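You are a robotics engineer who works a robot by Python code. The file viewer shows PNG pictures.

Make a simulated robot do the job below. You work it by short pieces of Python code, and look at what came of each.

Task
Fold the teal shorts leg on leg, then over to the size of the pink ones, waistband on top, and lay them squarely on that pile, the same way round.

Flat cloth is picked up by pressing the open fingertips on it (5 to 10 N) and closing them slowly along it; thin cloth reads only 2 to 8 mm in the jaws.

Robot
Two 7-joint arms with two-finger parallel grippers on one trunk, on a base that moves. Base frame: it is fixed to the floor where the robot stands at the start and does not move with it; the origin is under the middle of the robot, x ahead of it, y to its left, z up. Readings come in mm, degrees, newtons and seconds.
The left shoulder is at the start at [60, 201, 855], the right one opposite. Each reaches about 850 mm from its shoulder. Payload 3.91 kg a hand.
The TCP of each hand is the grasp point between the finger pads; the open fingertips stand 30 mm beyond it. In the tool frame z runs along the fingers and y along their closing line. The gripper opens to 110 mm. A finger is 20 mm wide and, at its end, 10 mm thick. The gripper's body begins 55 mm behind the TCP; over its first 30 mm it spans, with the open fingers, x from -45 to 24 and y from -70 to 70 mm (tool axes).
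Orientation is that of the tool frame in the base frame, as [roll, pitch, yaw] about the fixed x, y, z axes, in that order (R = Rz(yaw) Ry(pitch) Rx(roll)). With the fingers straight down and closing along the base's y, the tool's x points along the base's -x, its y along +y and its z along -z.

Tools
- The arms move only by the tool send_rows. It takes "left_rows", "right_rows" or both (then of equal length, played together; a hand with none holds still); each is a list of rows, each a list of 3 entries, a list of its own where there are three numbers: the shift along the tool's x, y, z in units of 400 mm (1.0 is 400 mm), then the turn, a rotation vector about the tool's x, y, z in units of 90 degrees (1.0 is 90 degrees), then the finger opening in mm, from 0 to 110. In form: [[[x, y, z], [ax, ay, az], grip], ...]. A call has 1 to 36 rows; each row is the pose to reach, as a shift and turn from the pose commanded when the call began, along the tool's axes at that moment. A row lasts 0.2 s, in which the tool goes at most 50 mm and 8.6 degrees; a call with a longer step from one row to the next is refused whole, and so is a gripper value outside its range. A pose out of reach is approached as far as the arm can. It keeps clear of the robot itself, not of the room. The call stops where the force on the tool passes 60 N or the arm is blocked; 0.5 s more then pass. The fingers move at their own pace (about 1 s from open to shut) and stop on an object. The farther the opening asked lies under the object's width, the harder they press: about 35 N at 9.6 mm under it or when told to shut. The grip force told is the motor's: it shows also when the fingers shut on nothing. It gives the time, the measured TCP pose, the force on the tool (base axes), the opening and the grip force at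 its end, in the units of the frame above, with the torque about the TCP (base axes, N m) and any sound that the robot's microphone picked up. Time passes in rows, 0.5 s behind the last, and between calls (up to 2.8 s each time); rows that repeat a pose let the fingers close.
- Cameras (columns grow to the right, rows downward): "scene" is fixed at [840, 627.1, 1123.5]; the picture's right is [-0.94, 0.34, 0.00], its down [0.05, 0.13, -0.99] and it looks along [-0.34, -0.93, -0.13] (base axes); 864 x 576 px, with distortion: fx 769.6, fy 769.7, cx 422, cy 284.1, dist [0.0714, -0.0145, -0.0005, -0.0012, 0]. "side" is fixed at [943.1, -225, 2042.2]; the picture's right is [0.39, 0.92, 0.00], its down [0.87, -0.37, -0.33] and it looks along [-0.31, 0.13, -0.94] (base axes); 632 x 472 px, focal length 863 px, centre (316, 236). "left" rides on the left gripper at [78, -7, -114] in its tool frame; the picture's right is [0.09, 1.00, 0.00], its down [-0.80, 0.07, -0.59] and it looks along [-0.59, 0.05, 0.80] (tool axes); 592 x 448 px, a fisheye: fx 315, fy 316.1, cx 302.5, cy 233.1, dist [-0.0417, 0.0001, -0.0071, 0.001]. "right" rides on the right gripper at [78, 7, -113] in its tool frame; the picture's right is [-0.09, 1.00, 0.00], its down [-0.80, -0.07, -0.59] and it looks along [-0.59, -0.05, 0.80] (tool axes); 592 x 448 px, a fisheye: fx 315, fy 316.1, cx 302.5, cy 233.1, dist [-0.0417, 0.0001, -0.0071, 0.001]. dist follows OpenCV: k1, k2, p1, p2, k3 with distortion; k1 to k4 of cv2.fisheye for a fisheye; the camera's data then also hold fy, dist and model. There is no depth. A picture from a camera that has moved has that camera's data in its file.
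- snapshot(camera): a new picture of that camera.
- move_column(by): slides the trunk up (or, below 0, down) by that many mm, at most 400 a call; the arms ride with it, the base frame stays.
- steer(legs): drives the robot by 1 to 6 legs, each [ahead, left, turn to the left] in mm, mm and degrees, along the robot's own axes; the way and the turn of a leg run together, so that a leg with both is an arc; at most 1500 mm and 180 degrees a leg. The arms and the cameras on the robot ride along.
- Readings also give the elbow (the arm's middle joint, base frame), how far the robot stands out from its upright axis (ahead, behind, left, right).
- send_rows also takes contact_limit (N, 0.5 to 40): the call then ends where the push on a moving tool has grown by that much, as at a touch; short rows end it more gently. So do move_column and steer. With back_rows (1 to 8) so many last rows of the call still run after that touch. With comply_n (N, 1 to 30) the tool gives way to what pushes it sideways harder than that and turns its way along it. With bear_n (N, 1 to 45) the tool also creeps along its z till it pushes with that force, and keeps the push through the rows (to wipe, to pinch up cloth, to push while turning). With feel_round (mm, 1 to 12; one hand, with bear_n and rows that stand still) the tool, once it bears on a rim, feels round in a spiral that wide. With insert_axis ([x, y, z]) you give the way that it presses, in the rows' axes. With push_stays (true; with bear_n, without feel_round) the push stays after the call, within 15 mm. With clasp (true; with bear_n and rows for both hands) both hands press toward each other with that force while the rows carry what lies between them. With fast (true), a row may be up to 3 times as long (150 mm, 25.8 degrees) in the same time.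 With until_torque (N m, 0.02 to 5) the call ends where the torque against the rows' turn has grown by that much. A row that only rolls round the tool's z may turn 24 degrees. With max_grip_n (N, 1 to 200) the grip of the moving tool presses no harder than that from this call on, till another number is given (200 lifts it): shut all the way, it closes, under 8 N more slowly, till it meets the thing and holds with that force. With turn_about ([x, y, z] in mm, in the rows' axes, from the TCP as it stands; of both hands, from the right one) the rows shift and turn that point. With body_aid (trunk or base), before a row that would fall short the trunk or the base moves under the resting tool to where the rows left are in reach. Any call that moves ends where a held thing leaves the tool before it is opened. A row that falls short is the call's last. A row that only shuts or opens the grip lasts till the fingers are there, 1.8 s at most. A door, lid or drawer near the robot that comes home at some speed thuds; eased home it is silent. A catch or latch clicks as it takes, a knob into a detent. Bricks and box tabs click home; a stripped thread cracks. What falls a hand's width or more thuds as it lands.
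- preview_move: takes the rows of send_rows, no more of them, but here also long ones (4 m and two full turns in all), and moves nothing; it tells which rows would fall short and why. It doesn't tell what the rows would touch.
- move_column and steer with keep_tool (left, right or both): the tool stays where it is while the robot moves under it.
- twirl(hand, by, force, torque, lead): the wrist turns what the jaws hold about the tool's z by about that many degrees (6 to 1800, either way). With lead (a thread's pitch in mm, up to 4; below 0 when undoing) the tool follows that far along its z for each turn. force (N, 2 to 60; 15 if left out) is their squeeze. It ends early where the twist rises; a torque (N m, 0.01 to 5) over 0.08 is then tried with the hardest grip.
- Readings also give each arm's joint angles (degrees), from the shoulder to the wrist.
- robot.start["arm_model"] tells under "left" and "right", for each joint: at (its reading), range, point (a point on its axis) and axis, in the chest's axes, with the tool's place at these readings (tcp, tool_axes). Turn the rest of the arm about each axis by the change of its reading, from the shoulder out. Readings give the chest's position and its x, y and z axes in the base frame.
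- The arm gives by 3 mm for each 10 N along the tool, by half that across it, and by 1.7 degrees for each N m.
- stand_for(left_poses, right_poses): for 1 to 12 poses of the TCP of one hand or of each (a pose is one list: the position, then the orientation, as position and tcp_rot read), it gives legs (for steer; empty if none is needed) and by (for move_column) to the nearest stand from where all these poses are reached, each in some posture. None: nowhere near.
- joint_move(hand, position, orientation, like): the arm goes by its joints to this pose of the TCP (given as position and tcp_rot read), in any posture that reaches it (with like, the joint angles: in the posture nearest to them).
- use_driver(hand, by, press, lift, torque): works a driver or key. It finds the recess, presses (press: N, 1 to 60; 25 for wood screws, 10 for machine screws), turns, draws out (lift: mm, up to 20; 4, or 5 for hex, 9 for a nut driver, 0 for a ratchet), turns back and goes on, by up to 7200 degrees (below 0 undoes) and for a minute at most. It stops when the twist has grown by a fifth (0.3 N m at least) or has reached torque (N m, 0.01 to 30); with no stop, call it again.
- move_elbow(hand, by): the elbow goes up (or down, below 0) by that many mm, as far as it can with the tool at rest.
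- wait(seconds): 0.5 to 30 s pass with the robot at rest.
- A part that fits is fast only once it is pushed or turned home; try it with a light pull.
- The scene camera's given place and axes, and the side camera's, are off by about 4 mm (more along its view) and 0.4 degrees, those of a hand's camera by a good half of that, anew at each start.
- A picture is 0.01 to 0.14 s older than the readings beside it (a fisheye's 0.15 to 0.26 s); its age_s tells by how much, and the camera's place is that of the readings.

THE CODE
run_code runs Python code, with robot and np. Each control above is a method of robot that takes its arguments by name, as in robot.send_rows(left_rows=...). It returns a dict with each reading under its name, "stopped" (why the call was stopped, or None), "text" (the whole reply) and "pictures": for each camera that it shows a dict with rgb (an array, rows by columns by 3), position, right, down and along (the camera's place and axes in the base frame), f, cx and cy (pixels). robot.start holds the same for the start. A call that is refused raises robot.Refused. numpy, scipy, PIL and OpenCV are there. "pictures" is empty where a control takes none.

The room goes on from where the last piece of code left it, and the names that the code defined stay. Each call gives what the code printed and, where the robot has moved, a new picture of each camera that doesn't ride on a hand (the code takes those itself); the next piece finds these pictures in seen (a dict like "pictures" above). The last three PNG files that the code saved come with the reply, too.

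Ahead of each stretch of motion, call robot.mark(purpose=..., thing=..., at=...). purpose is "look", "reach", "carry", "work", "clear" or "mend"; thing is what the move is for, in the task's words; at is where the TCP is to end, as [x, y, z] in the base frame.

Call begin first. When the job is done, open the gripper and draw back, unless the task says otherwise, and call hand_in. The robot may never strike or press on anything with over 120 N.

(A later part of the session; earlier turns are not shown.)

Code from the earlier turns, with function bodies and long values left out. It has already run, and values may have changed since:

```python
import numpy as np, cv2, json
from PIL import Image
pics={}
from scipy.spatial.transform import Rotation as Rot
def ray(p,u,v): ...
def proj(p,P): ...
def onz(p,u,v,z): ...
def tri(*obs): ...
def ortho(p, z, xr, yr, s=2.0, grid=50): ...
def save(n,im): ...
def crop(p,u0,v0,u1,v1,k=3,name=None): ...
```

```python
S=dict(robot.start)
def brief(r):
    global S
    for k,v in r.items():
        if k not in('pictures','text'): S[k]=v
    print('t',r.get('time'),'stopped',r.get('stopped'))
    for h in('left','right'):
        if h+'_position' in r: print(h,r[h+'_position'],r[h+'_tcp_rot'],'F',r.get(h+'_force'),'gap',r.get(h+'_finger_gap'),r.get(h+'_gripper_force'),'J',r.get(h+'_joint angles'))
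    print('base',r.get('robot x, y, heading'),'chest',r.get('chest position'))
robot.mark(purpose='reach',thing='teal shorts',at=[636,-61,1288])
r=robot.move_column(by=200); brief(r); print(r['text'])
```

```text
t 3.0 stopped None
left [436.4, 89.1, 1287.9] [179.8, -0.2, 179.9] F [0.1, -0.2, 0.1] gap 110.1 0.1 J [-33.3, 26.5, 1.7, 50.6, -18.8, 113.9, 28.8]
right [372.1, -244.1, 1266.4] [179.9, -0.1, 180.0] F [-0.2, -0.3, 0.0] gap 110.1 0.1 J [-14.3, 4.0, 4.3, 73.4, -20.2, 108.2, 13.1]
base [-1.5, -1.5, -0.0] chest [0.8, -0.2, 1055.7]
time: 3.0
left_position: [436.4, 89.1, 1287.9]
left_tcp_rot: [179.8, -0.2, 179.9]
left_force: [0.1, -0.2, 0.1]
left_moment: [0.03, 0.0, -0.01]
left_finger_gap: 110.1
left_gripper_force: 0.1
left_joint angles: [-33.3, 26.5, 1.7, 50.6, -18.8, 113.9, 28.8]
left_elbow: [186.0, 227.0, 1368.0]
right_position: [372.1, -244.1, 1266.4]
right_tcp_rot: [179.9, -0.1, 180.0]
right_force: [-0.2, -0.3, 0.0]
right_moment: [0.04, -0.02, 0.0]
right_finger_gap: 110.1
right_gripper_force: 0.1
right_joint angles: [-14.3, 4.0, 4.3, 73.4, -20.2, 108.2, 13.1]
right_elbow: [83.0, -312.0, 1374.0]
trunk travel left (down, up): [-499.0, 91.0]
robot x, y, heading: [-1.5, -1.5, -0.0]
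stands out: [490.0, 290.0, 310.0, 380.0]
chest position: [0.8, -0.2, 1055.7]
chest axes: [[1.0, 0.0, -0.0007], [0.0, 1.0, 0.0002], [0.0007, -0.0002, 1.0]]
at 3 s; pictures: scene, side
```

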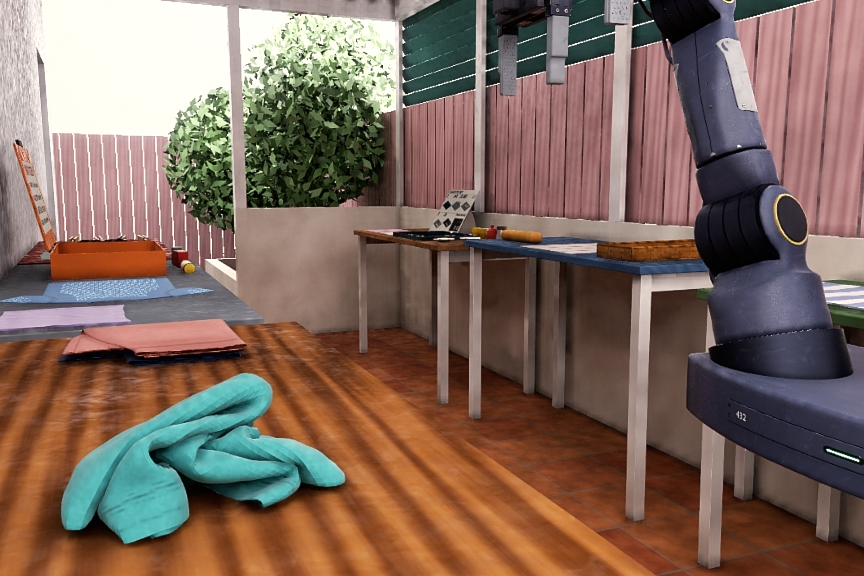

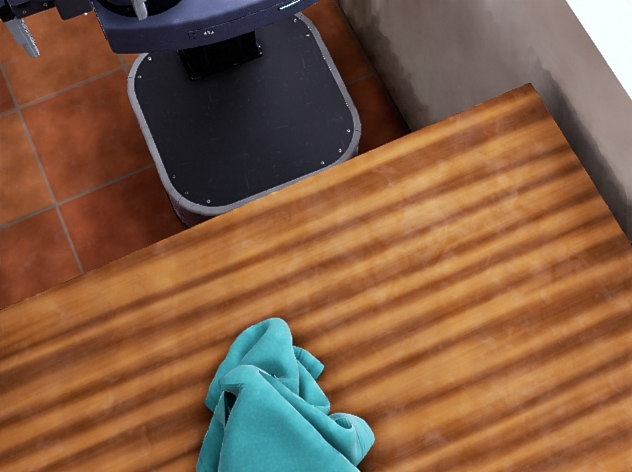

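```python
sc,sd=seen['scene'],seen['side']
print('432',tri((sc,741,417),(sd,208,33)))
print('led',tri((sc,826,451),(sd,279,8)))
print('bottom corner',tri((sc,689,410),(sd,113,53)))
X=tri((sc,741,417),(sd,208,33))[0]
for uv in [(741,446),(741,393),(830,486),(830,430)]:
    o,d=ray(sc,*uv); print(uv,o+d*(X[0]+3-o[0])/d[0])
print('column foot',onz(sd,192,80,270),onz(sd,261,57,270))
```

```text
432 (array([173.7, -83.7, 844.8]), [3.2, 3.2])
led (array([176.2,  38. , 845.6]), [3.6, 3.6])
bottom corner (array([ 122.3, -235.7,  804.3]), [3.6, 3.6])
(741, 446) [176.7        -82.16647415 808.55965284]
(741, 393) [176.7        -86.25877865 872.15071888]
(830, 486) [176.7         41.73687221 807.89223316]
(830, 430) [176.7         37.70455917 866.31561239]
column foot [-97.05637395 -92.46136246 270.        ] [-90.55190874  77.80672106 270.        ]
at 3 s; pictures: none, as the robot has not moved
```

```python
robot.mark(purpose='reach',thing='teal shorts',at=[666,-61,1288])
r=robot.steer(legs=[[230,-150,0]]); brief(r)
def snaps(cs=('left','right')):
    return {c:robot.snapshot(camera=c)['pictures'][c] for c in cs}
P1=snaps(('left','right','scene','side'))
crop(P1['left'],0,0,592,448,2,'a.png');crop(P1['right'],0,0,592,448,2,'b.png')
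```

```text
t 5.2 stopped None
left [662.0, -61.1, 1288.2] [179.8, -0.2, 179.9] F [0.3, -0.2, 0.1] gap 110.1 0.0 J [-33.3, 26.5, 1.7, 50.5, -18.8, 113.9, 28.8]
right [597.7, -394.2, 1267.1] [179.9, -0.1, -179.9] F [0.0, -0.3, 0.0] gap 110.1 0.0 J [-14.3, 4.0, 4.4, 73.2, -20.2, 108.4, 13.1]
base [225.7, -151.0, -0.1] chest [226.3, -150.3, 1055.7]
at 5 s; pictures: scene, side, a.png, b.png
```

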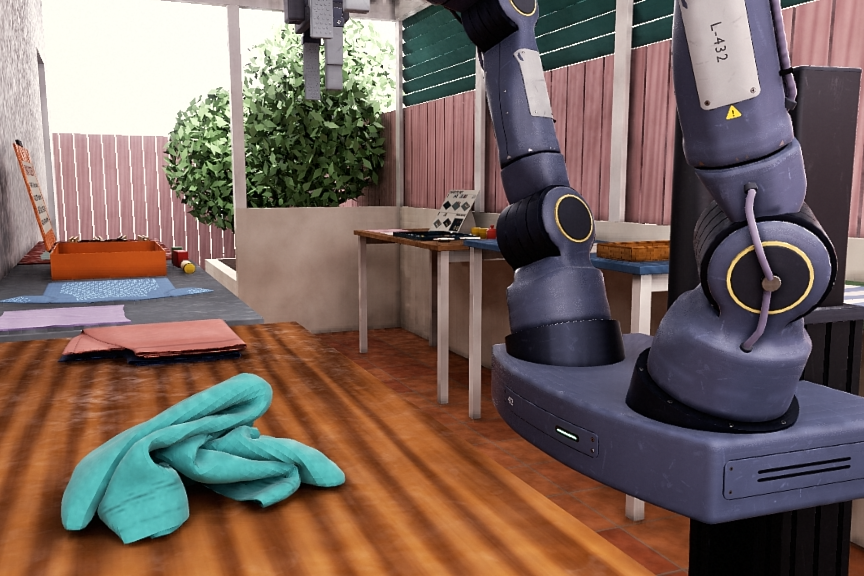

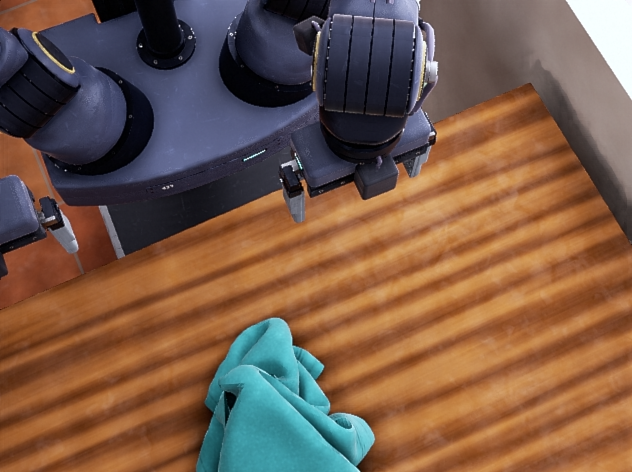

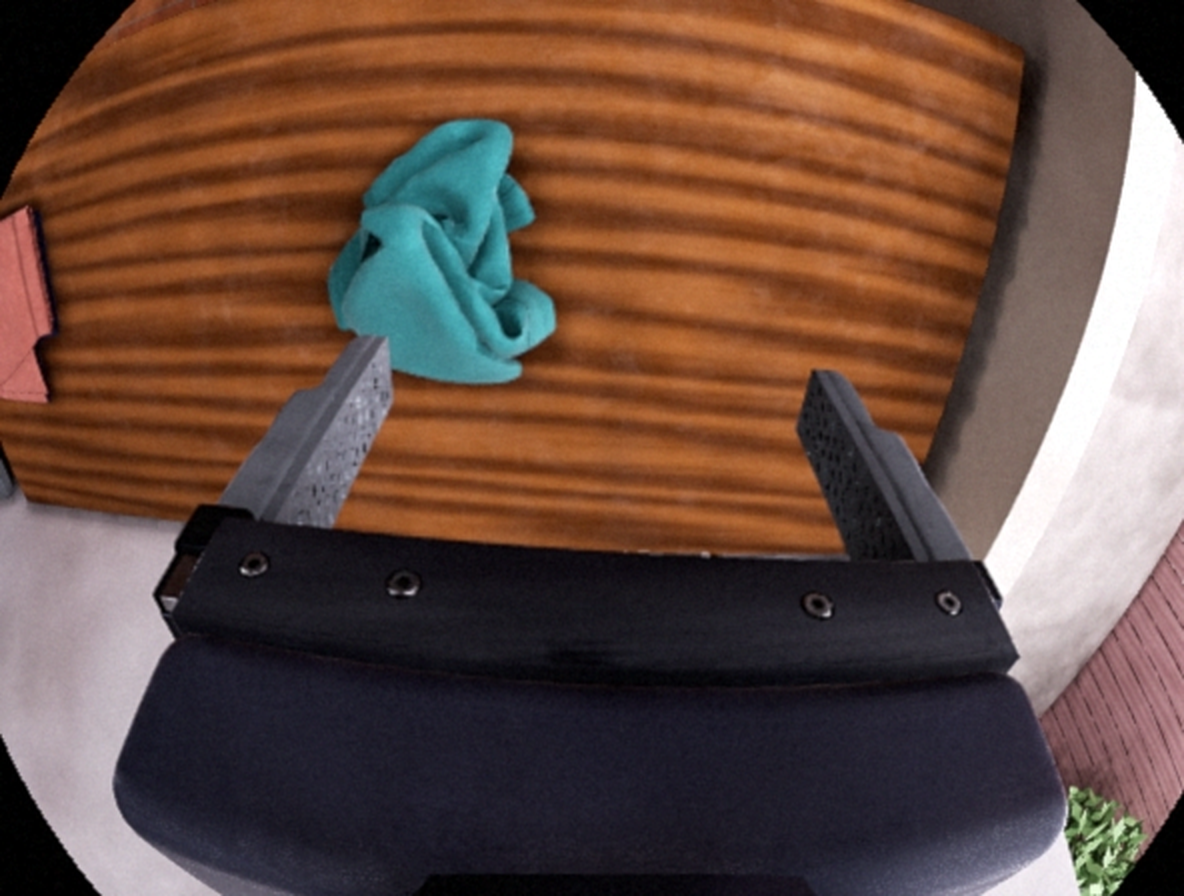

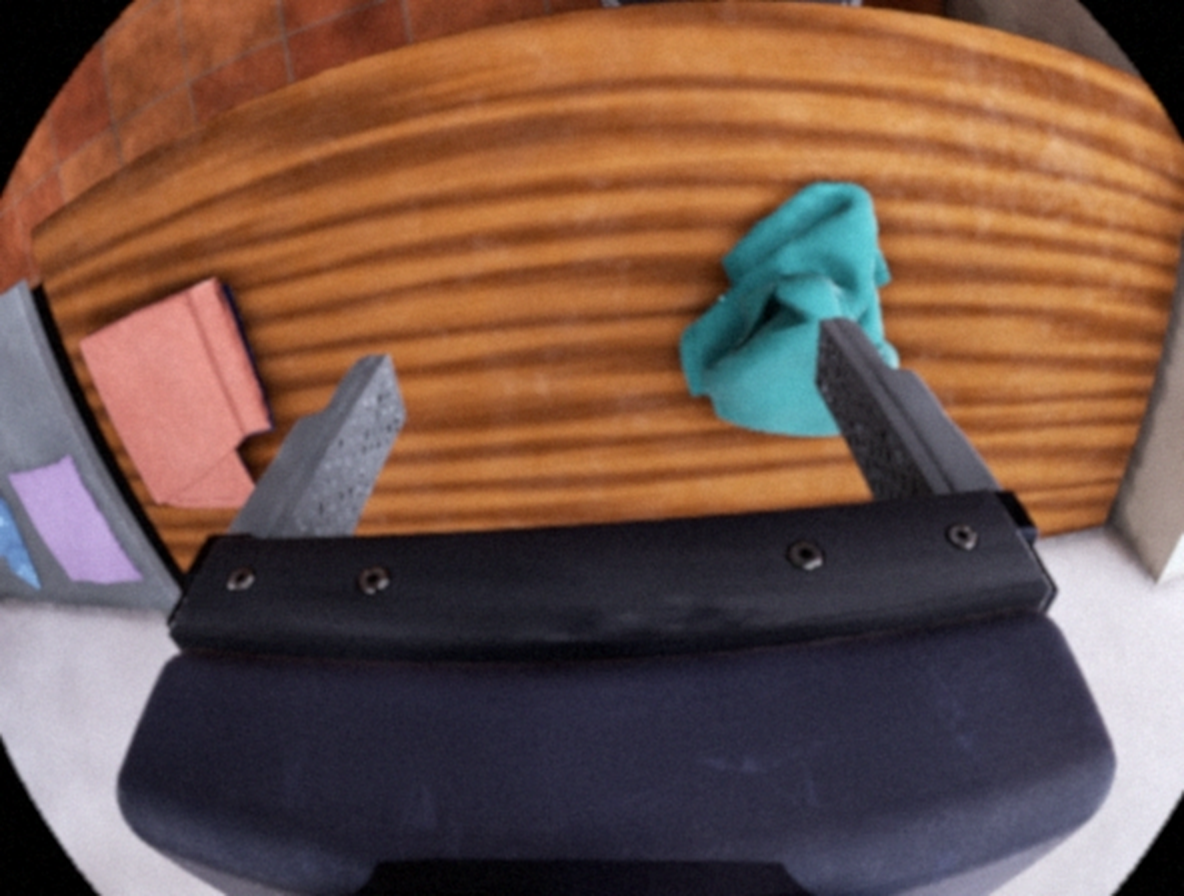

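```python
save('a.png',ortho(P1['left'],820,(580,980),(-400,0),2.6))
save('b.png',ortho(P1['right'],820,(580,980),(-400,0),2.6))
save('c.png',ortho(P1['right'],820,(580,1040),(-1180,-720),2.2))
print('B corner',tri((P1['side'],324,367),(P1['scene'],264,507),(P1['left'],267,110)))
print('A corner',tri((P1['scene'],125,543.5),(P1['left'],277,164)))
print('pink w corner',tri((P1['scene'],246.5,344.5),(P1['right'],107,139),(P1['left'],14,103.5)))
print('pink fold near',tri((P1['scene'],222,319),(P1['right'],40,170)))
print('pink fold far',tri((P1['scene'],83,329),(P1['right'],78,251)))
print('pink waist far',tri((P1['scene'],135,354),(P1['right'],134.5,215),(P1['left'],24.5,166)))
print('pink hem far',tri((P1['scene'],62.5,354.5),(P1['left'],23,200)))
print('table far', onz(P1['left'],14,250,795),onz(P1['right'],555,263,795),onz(P1['right'],16,117,795))
```

```text
B corner (array([ 734. , -121.9,  800.4]), [3.4, 1.6, 2.9])
A corner (array([859.2, -98.3, 793.2]), [3.4, 3.4])
pink w corner (array([ 652.6, -831.3,  814.3]), [7.6, 7.4, 4.8])
pink fold near (array([  672.9, -1100. ,   817.1]), [5.6, 5.6])
pink fold far (array([  949.5, -1098.3,   813.3]), [5.2, 5.2])
pink waist far (array([ 848.8, -830.1,  813.8]), [6.0, 6.6, 9.3])
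pink hem far (array([ 975.4, -933.7,  797.9]), [4.4, 4.4])
table far [ 1204.11031468 -1152.44771698   795.        ] [1154.92352447  439.26699325  795.        ] [  493.91988742 -1164.47024434   795.        ]
at 5 s; pictures: a.png, b.png, c.png
```

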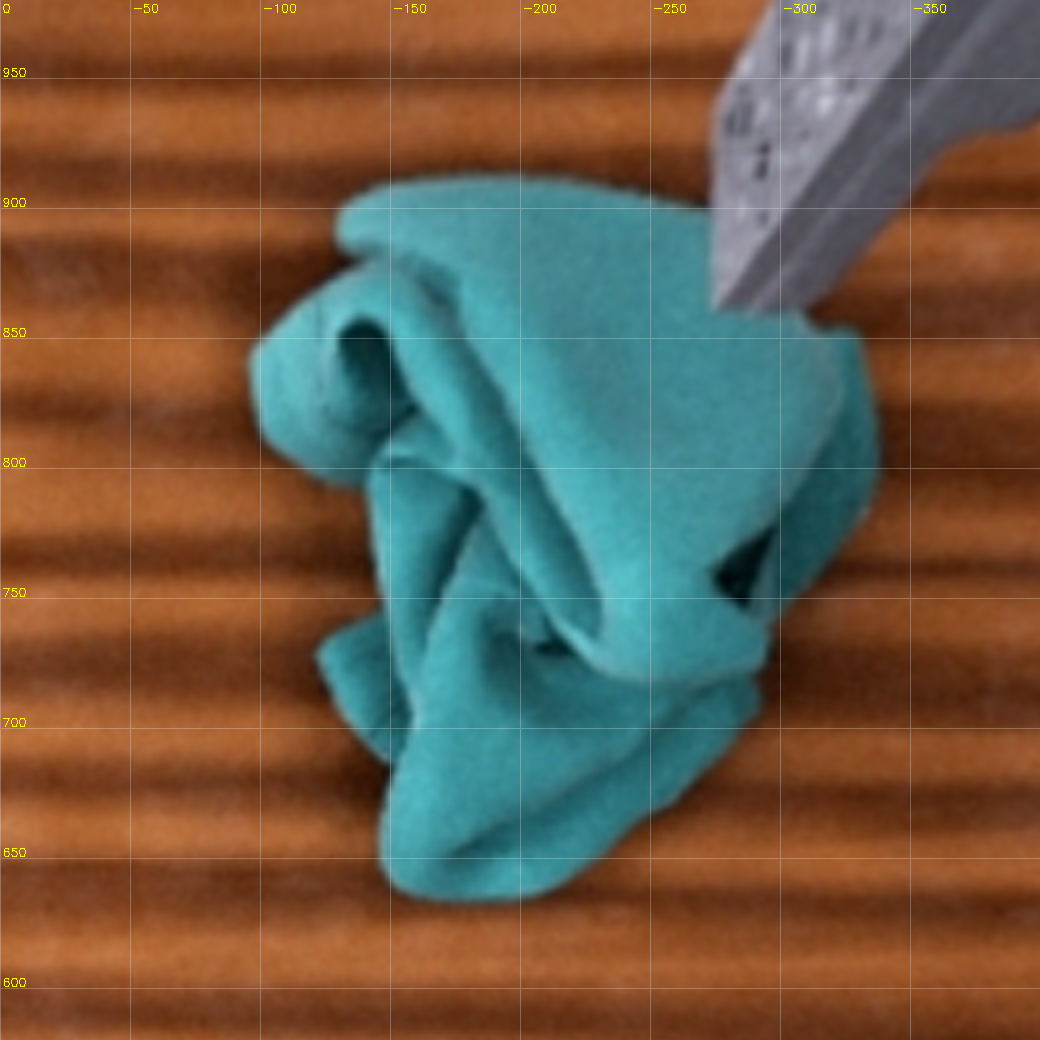

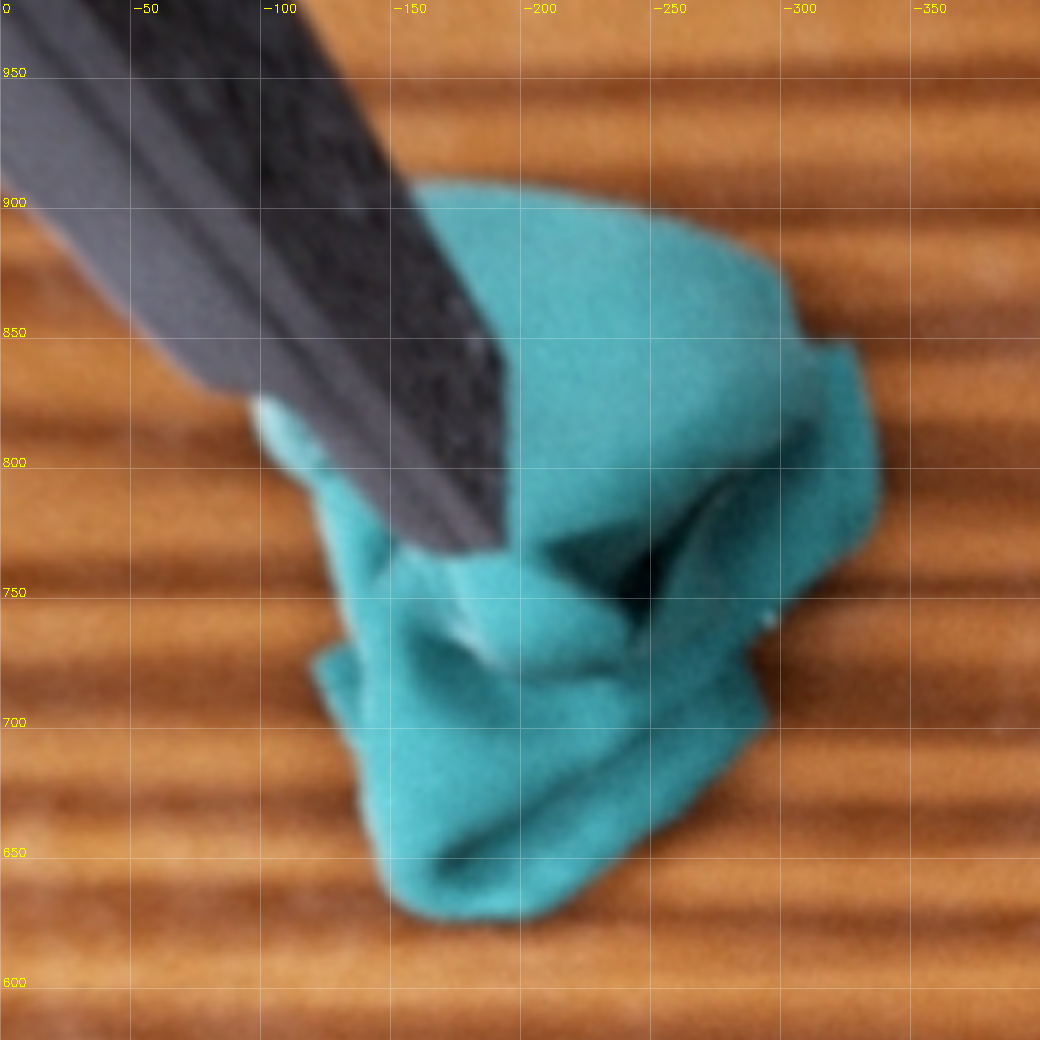

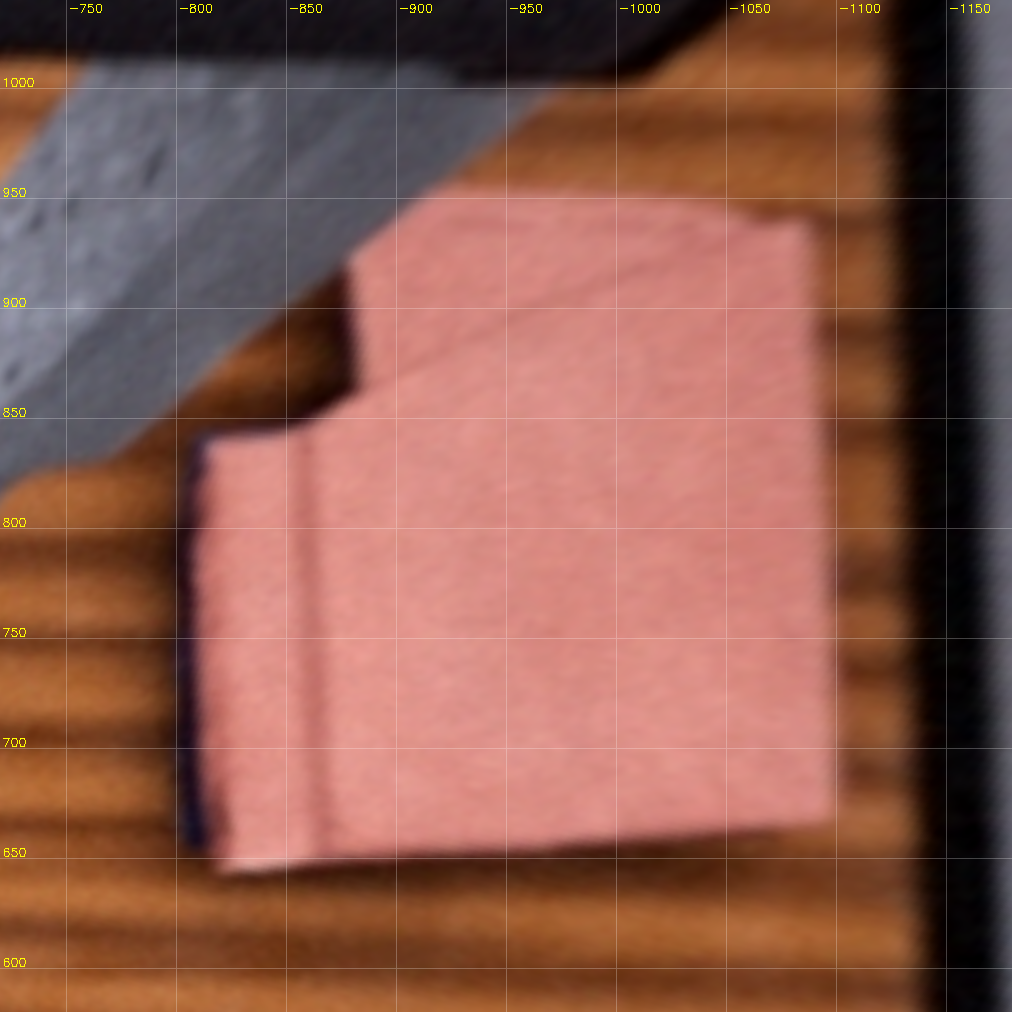

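```python
from scipy.spatial.transform import Slerp
from scipy.interpolate import PchipInterpolator
R0=np.diag([-1.,1,-1])
def Rd(yaw=0,fwd=0,side=0):
    # fingers down, turned by yaw about z; then tips leaned toward +x by fwd and toward +y by side (base axes)
    return Rot.from_rotvec(np.radians([side,-fwd,0])).as_matrix()@Rot.from_euler('z',yaw,degrees=True).as_matrix()@R0
def cur(h): return np.array(S[h+'_position'],float),Rot.from_euler('xyz',S[h+'_tcp_rot'],degrees=True).as_matrix()
G={'left':110.,'right':110.}
def plan(v=40,w=7.5,ease=True,nmin=1,**W):
    # W[hand]=[(pos,R,grip),...]; same count for both hands
    hs=list(W);n=len(W[hs[0]]);D={}
    for h in hs:
        p,R=cur(h);ps=[p];Rs=[R];gs=[G[h]]
        for (a,b,c) in W[h]:
            ps.append(ps[-1] if a is None else np.array(a,float));Rs.append(Rs[-1] if b is None else b);gs.append(gs[-1] if c is None else c)
        D[h]=(np.array(ps),Rot.from_matrix(np.array(Rs)),np.array(gs,float))
    seg=np.zeros(n)
    for h in hs:
        ps,Rs,gs=D[h]
        seg=np.maximum(seg,np.maximum(np.linalg.norm(np.diff(ps,axis=0),axis=1)/v,np.degrees((Rs[:-1].inv()*Rs[1:]).magnitude())/w))
    seg=np.maximum(seg,0.3);T=np.r_[0,np.cumsum(seg)]
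    N=max(nmin,int(np.ceil(T[-1]+(1.5 if ease else 0))))
    while True:
        sp=np.ones(N)
        if ease and N>=5: sp[0]=0.5;sp[-1]=0.35;sp[-2]=0.75
        t=np.minimum(np.cumsum(sp)/sp.sum()*T[-1],T[-1]);out={};ok=True
        for h in hs:
            ps,Rs,gs=D[h]
            P=PchipInterpolator(T,ps)(t);Q=Slerp(T,Rs)(t);g=np.interp(t,T,gs)
            sh=(P-ps[0])@Rs[0].as_matrix();rv=np.degrees((Rs[0].inv()*Q).as_rotvec())
            st=np.linalg.norm(np.diff(np.vstack([[0,0,0],sh]),axis=0),axis=1).max()
            QQ=Rot.concatenate([Rs[0],Q]);sa=np.degrees((QQ[:-1].inv()*QQ[1:]).magnitude()).max()
            sb=np.linalg.norm(np.diff(np.vstack([[0,0,0],rv]),axis=0),axis=1).max()
            if st>49 or max(sa,sb)>8.5: ok=False
            out[h+'_rows']=[[(sh[i]/400).tolist(),(rv[i]/90).tolist(),float(np.clip(g[i],0,110))] for i in range(N)]
        if ok: return out
        N+=1
def prev(rows):
    r=robot.preview_move(**rows);print(len(list(rows.values())[0]),'rows:',r['text']);return r
def run(rows,**kw):
    r=robot.send_rows(**rows,**kw)
    for k,x in rows.items(): G[k[:-5]]=x[-1][2]
    brief(r)
    ex=[l for l in r['text'].split('\n') if not any(l.startswith(s) for s in('time','left_','right_','trunk','robot x','stands','chest'))]
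    if ex: print(ex)
    return r
rows=plan(left=[([840,-100,950],Rd(-8),55)])
prev(rows)
prev(plan(left=[([840,-100,950],Rd(-8),55),([852,-103,825],None,None)]))
```

```text
12 rows: every row is in reach
15 rows: every row is in reach
at 5 s; pictures: scene, side
```

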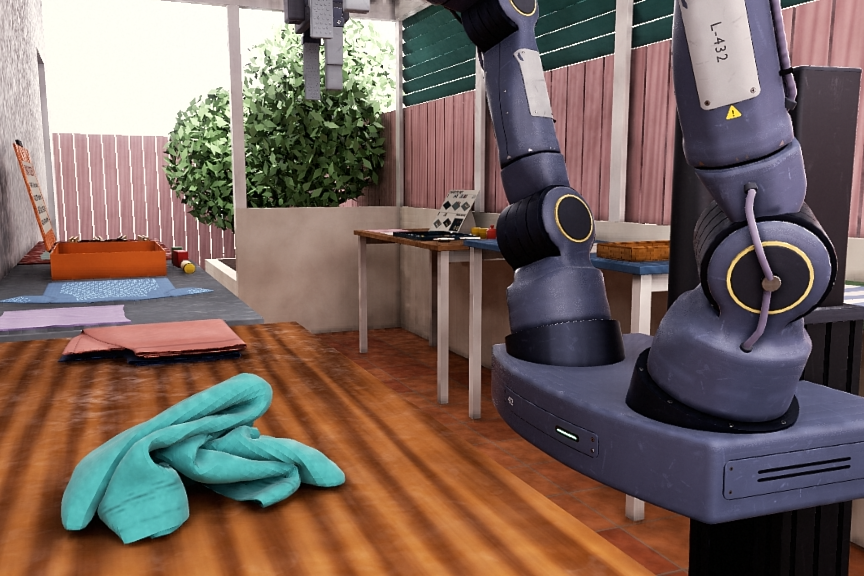

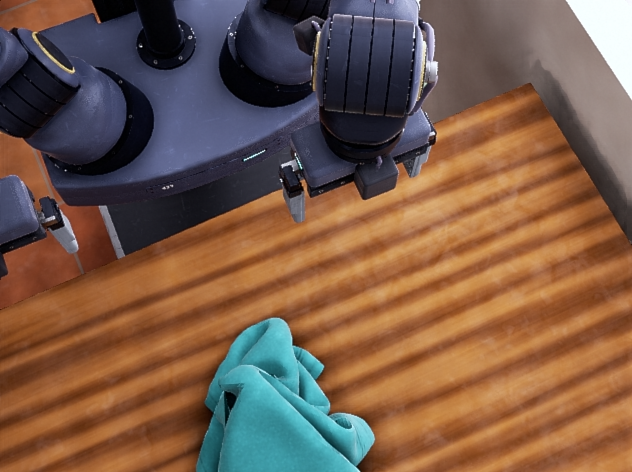

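```python
robot.mark(purpose='reach',thing='teal shorts, far waistband corner',at=[852,-103,825])
r=run(plan(left=[([805,-88,975],Rd(-8),55)]))
P2=snaps(('left',))
crop(P2['left'],100,0,450,300,4,'a.png')
save('b.png',ortho(P2['left'],810,(660,920),(-280,-20),4,20))
```

```text
t 8.8 stopped None
left [804.1, -87.4, 975.1] [180.0, 0.1, 171.9] F [-0.2, -0.2, 0.3] gap 54.1 0.0 J [-18.6, 51.9, -0.2, 64.5, -19.9, 71.2, 18.1]
right [597.9, -394.3, 1267.2] [179.9, -0.1, -179.9] F [-0.2, 0.0, -0.2] gap 110.1 0.0 J [-14.3, 4.0, 4.4, 73.2, -20.2, 108.4, 13.1]
base [225.8, -151.1, -0.1] chest [226.5, -150.4, 1055.7]
["left joints allow a turn about the tool's z of: [210.0, -190.0]"]
at 9 s; pictures: scene, side, a.png, b.png
```

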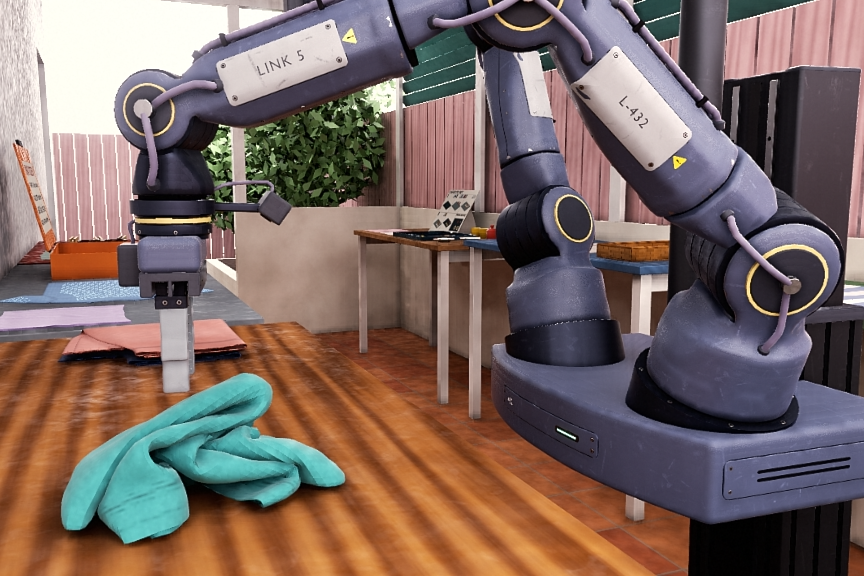

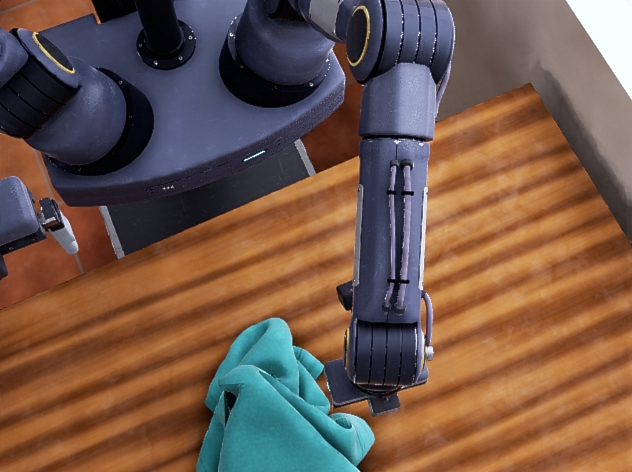

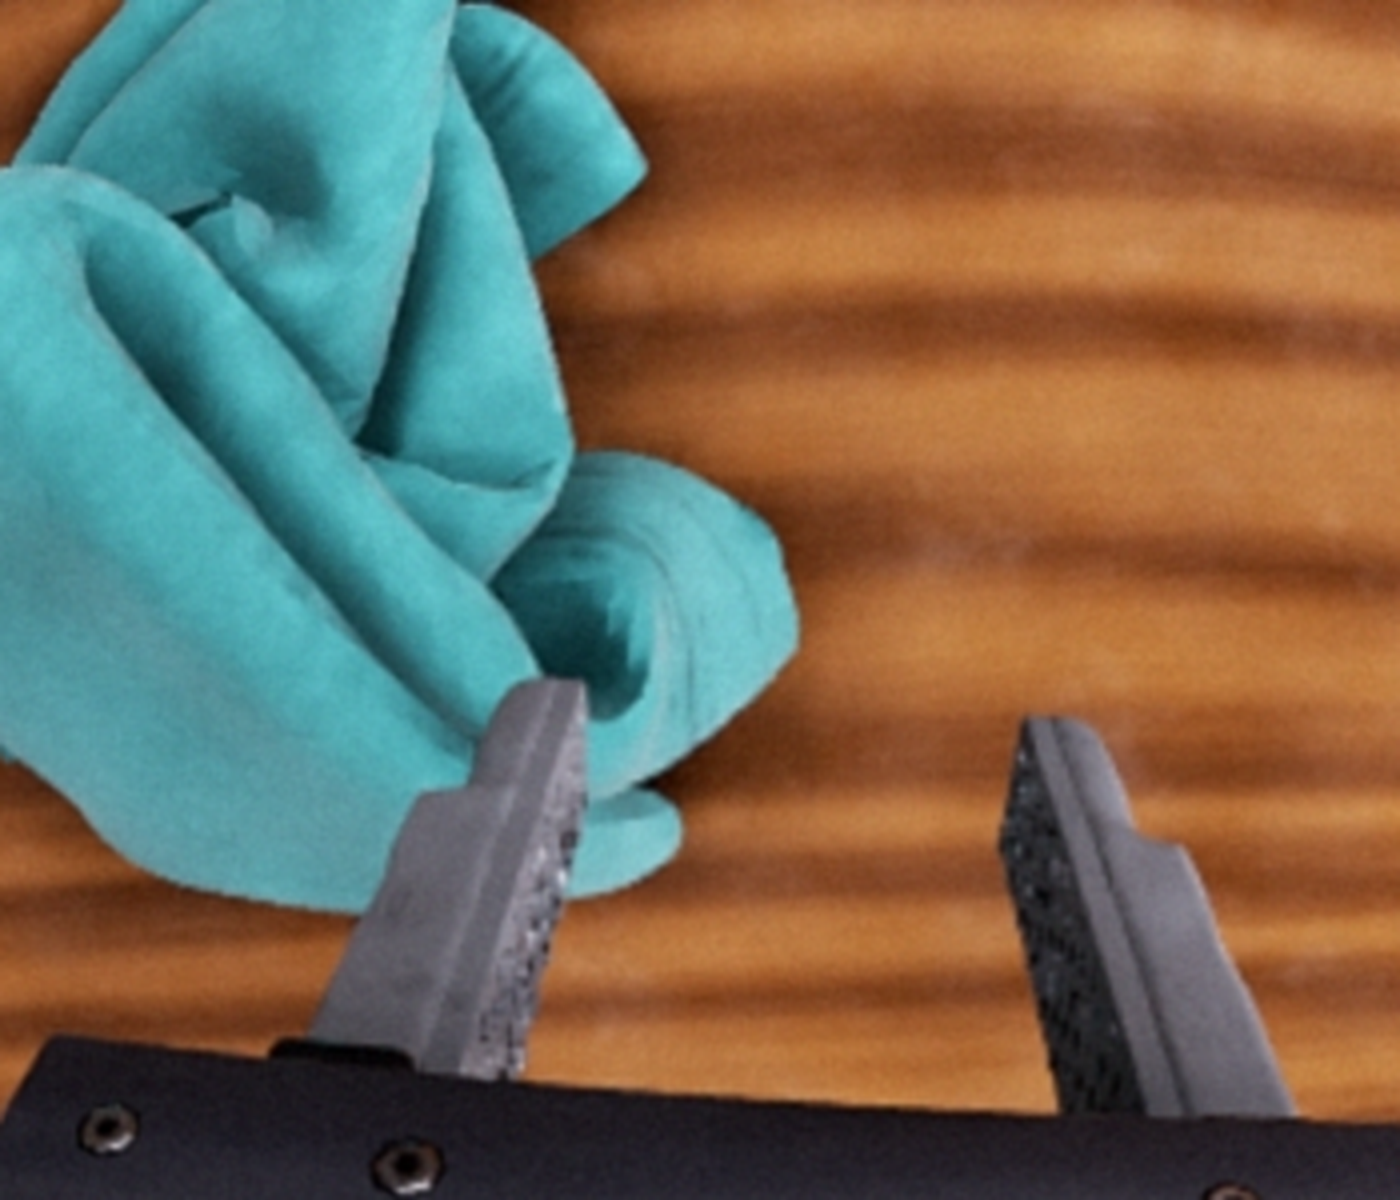

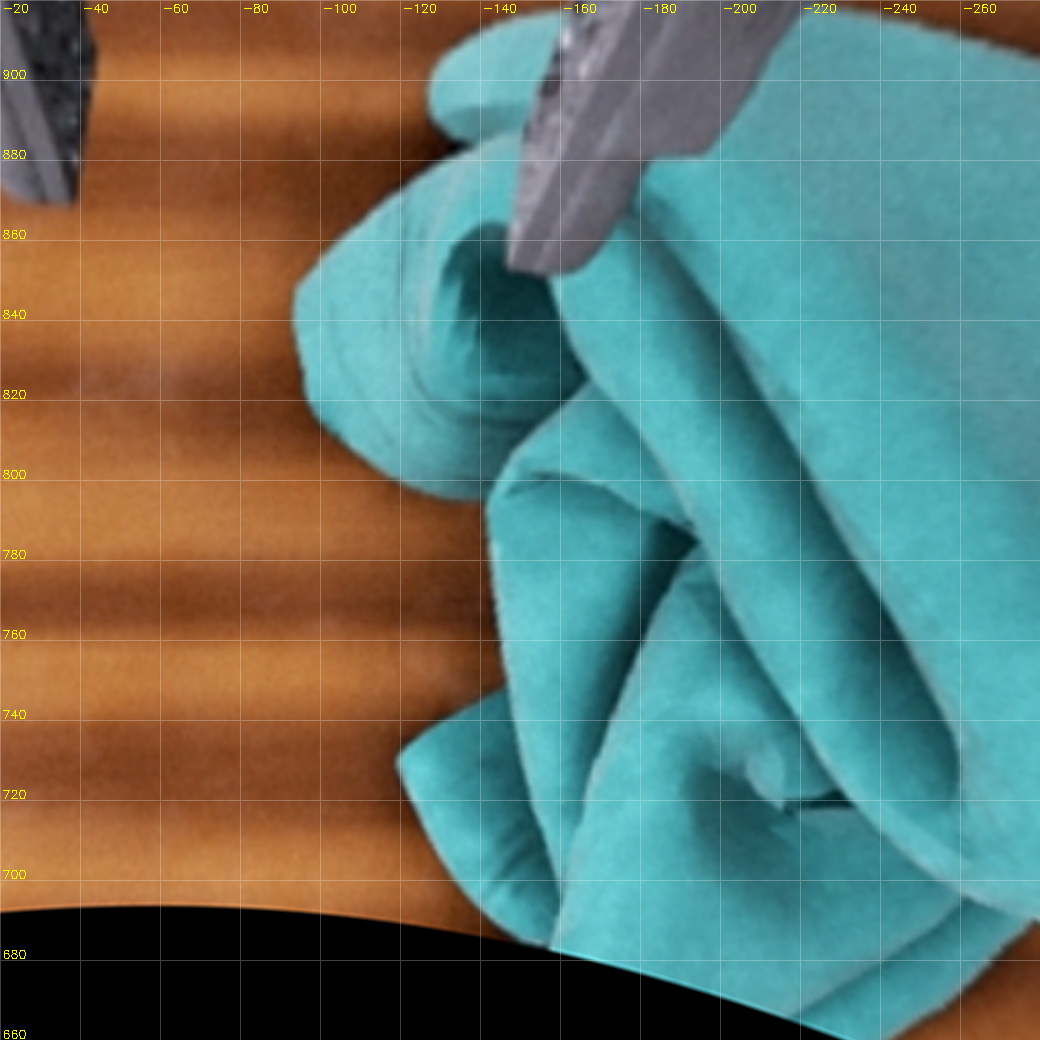

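```python
r=run(plan(v=30,left=[([848,-104,890],Rd(-12),46),([850,-104,836],None,46)]))
P3=snaps(('left','scene'))
crop(P3['left'],150,60,450,300,4,'a.png');crop(P3['scene'],20,380,260,560,5,'b.png')
```

```text
t 10.6 stopped None
left [850.8, -105.2, 840.7] [-179.5, 0.2, 168.4] F [0.5, -0.5, 10.0] gap 46.1 0.3 J [-14.3, 71.3, -0.5, 51.8, -20.8, 63.2, 12.9]
right [597.6, -394.4, 1267.2] [179.9, -0.1, -179.9] F [0.0, 0.0, 0.1] gap 110.1 0.0 J [-14.3, 4.0, 4.4, 73.3, -20.2, 108.3, 13.1]
base [225.8, -151.1, -0.1] chest [226.2, -150.5, 1056.0]
["left joints allow a turn about the tool's z of: [200.0, -180.0]"]
at 11 s; pictures: scene, side, a.png, b.png
```

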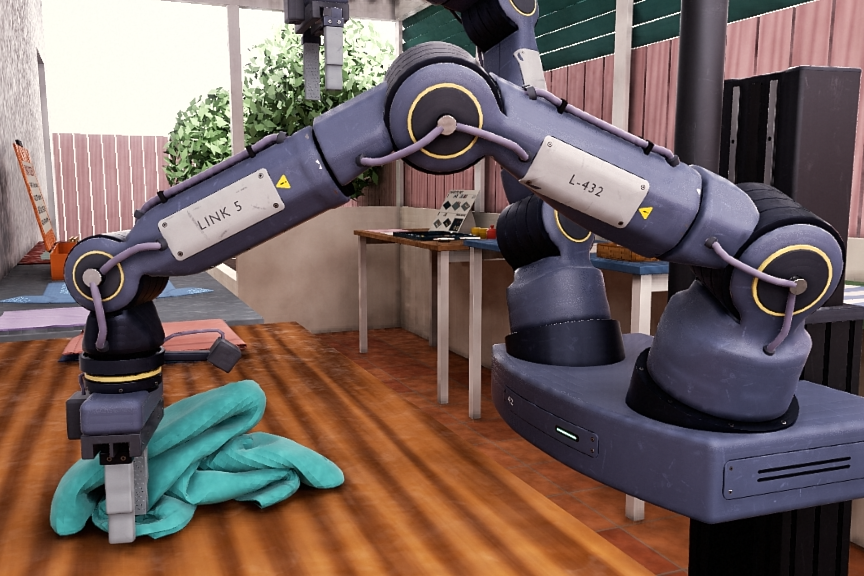

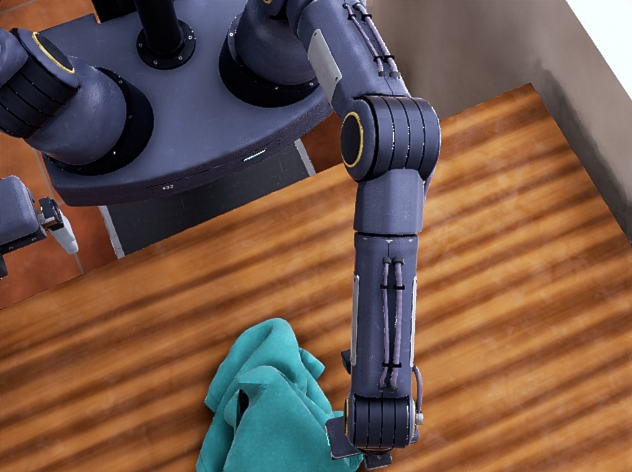

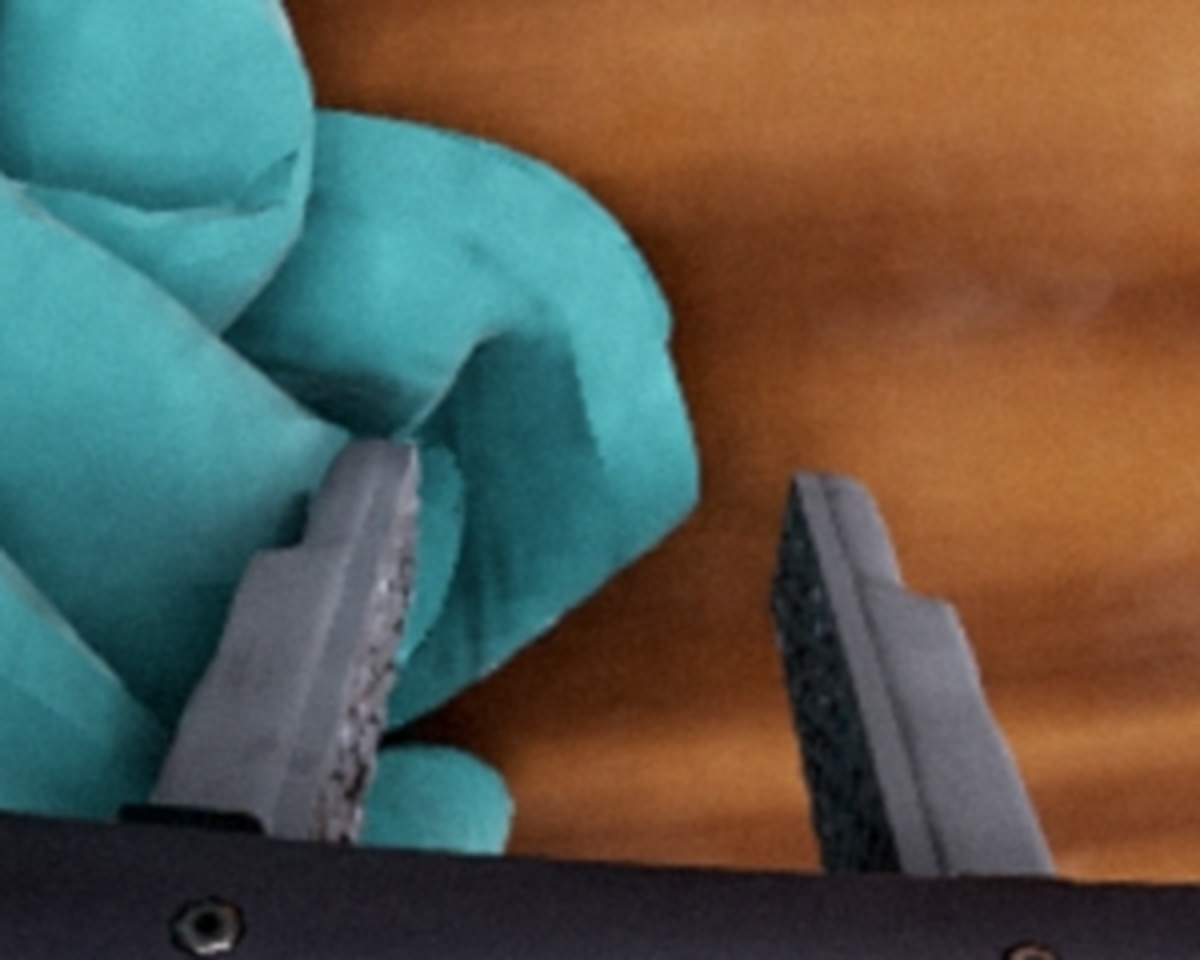

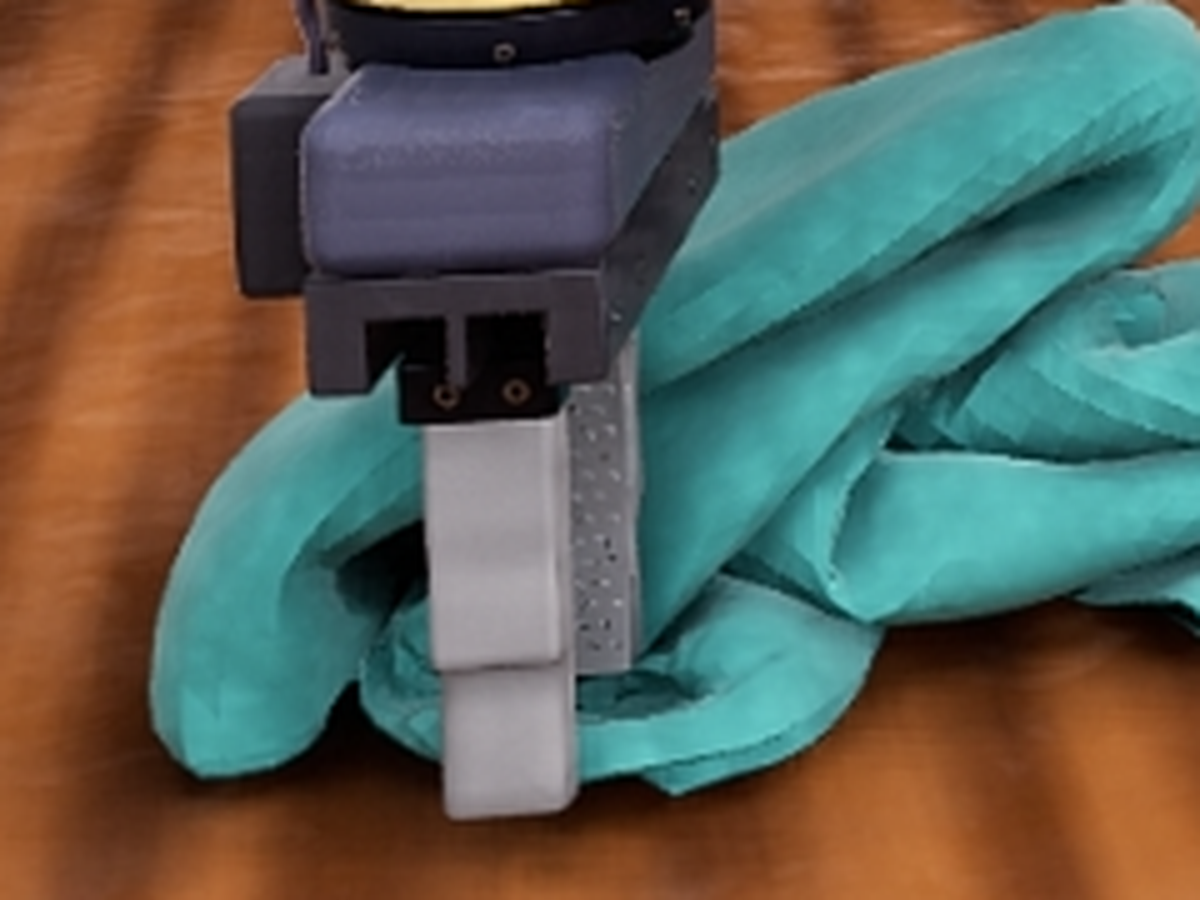

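```python
p,R=cur('left')
def tipc(p,R,gap):
    return {k:p+R@np.array([sx*10,sy*(gap/2+t),30]) for k,(sx,sy,t) in dict(o_far=(-1,1,10),o_near=(1,1,10),oi_near=(1,1,0),i_near=(1,-1,0),i_far=(-1,-1,0)).items()}
for k,X in tipc(p,R,46.1).items(): print(k,X.round(1),(proj(P3['scene'],X)-[20,380])*5,(proj(P3['left'],X)-[150,60])*4)
print('B',tri((P1['left'],267,110),(P2['left'],262,41.5),(P1['side'],324,367),(P1['scene'],264,507)),tri((P2['left'],262,41.5),(P1['scene'],264,507)))
print('A',tri((P2['left'],299,162),(P1['scene'],125,543.7)))
print('2nd layer',tri((P3['left'],150+672/4,60+325/4),(P3['scene'],20+672/5,380+795/5)))
print('A now',onz(P3['left'],150+697/4,60+505/4,800),onz(P3['left'],150+697/4,60+505/4,808))
# table plane from grain: compare the two close left pictures on planes of different height
for z in range(788,812,2):
    a=ortho(P2['left'],z,(790,860),(-60,20),2,0).astype(float).mean(2);b=ortho(P3['left'],z,(790,860),(-60,20),2,0).astype(float).mean(2)
    a=a[60:];b=b[60:]
    a=cv2.GaussianBlur(a,(0,0),2)-cv2.GaussianBlur(a,(0,0),20);b=cv2.GaussianBlur(b,(0,0),2)-cv2.GaussianBlur(b,(0,0),20)
    print(z,round(np.corrcoef(a.ravel(),b.ravel())[0,1],3),end='; ')
print(S['left_moment'])
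```

```text
o_far [867.3 -75.1 810.4] [487.60479337 795.13884743] [848.15978286 596.38868424]
o_near [847.7 -71.1 810.4] [608.81976506 785.93593579] [876.03453647 465.49590532]
oi_near [845.7 -80.9 810.5] [620.78512268 759.84179002] [800.5505843  457.44515691]
i_near [ 836.4 -126.   810.9] [671.68314571 648.72529833] [437.22431868 428.27525655]
i_far [ 856.  -130.1  810.9] [560.09627433 656.44304524] [434.57469204 564.37158389]
B (array([ 733. , -121.2,  800.5]), [4.1, 3.4, 2.3, 2.2]) (array([ 732.4, -120.1,  799.4]), [2.5, 2.5])
A (array([858.9, -94.9, 794.5]), [3.5, 3.5])
2nd layer (array([834.9, -96. , 794.5]), [2.7, 2.7])
A now [856.91802835 -94.57153259 800.        ] [852.61378838 -94.60411677 808.        ]
788 0.912; 790 0.92; 792 0.928; 794 0.935; 796 0.938; 798 0.94; 800 0.938; 802 0.934; 804 0.929; 806 0.921; 808 0.911; 810 0.897; [-0.25, 0.13, 0.01]
at 11 s; pictures: none, as the robot has not moved
```

```python
ZT=798.5
robot.mark(purpose='work',thing='teal shorts, far waistband corner',at=[848,-112,836])
I=np.array([0,-23,30.])
rows=[]
for g,th in [(46,5),(46,10),(42,12),(38,13),(34,14),(30,15),(26,16),(22,17.5),(18,19)]:
    Rx=Rot.from_euler('x',th,degrees=True).as_matrix()
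    t=I+np.array([0,0,0.5])-Rx@np.array([0,-g/2,30])
    rows.append([(t/400).tolist(),[th/90,0,0],g])
r=run({'left_rows':rows})
P3=snaps(('left','scene'))
crop(P3['left'],150,60,450,300,4,'a.png');crop(P3['scene'],20,380,260,560,5,'b.png')
```

```text
t 12.9 stopped None
left [850.1, -106.4, 833.8] [-160.9, 0.0, 168.3] F [0.2, 2.5, 9.0] gap 18.6 0.7 J [-3.5, 71.3, 9.9, 51.6, -11.6, 61.8, 1.9]
right [597.7, -393.9, 1267.4] [179.9, -0.1, -179.9] F [0.2, 0.1, -0.2] gap 110.1 0.0 J [-14.3, 4.0, 4.4, 73.2, -20.2, 108.4, 13.1]
base [225.8, -151.0, -0.1] chest [226.3, -150.1, 1055.8]
["left joints allow a turn about the tool's z of: [190.0, -190.0]"]
at 13 s; pictures: scene, side, a.png, b.png
```

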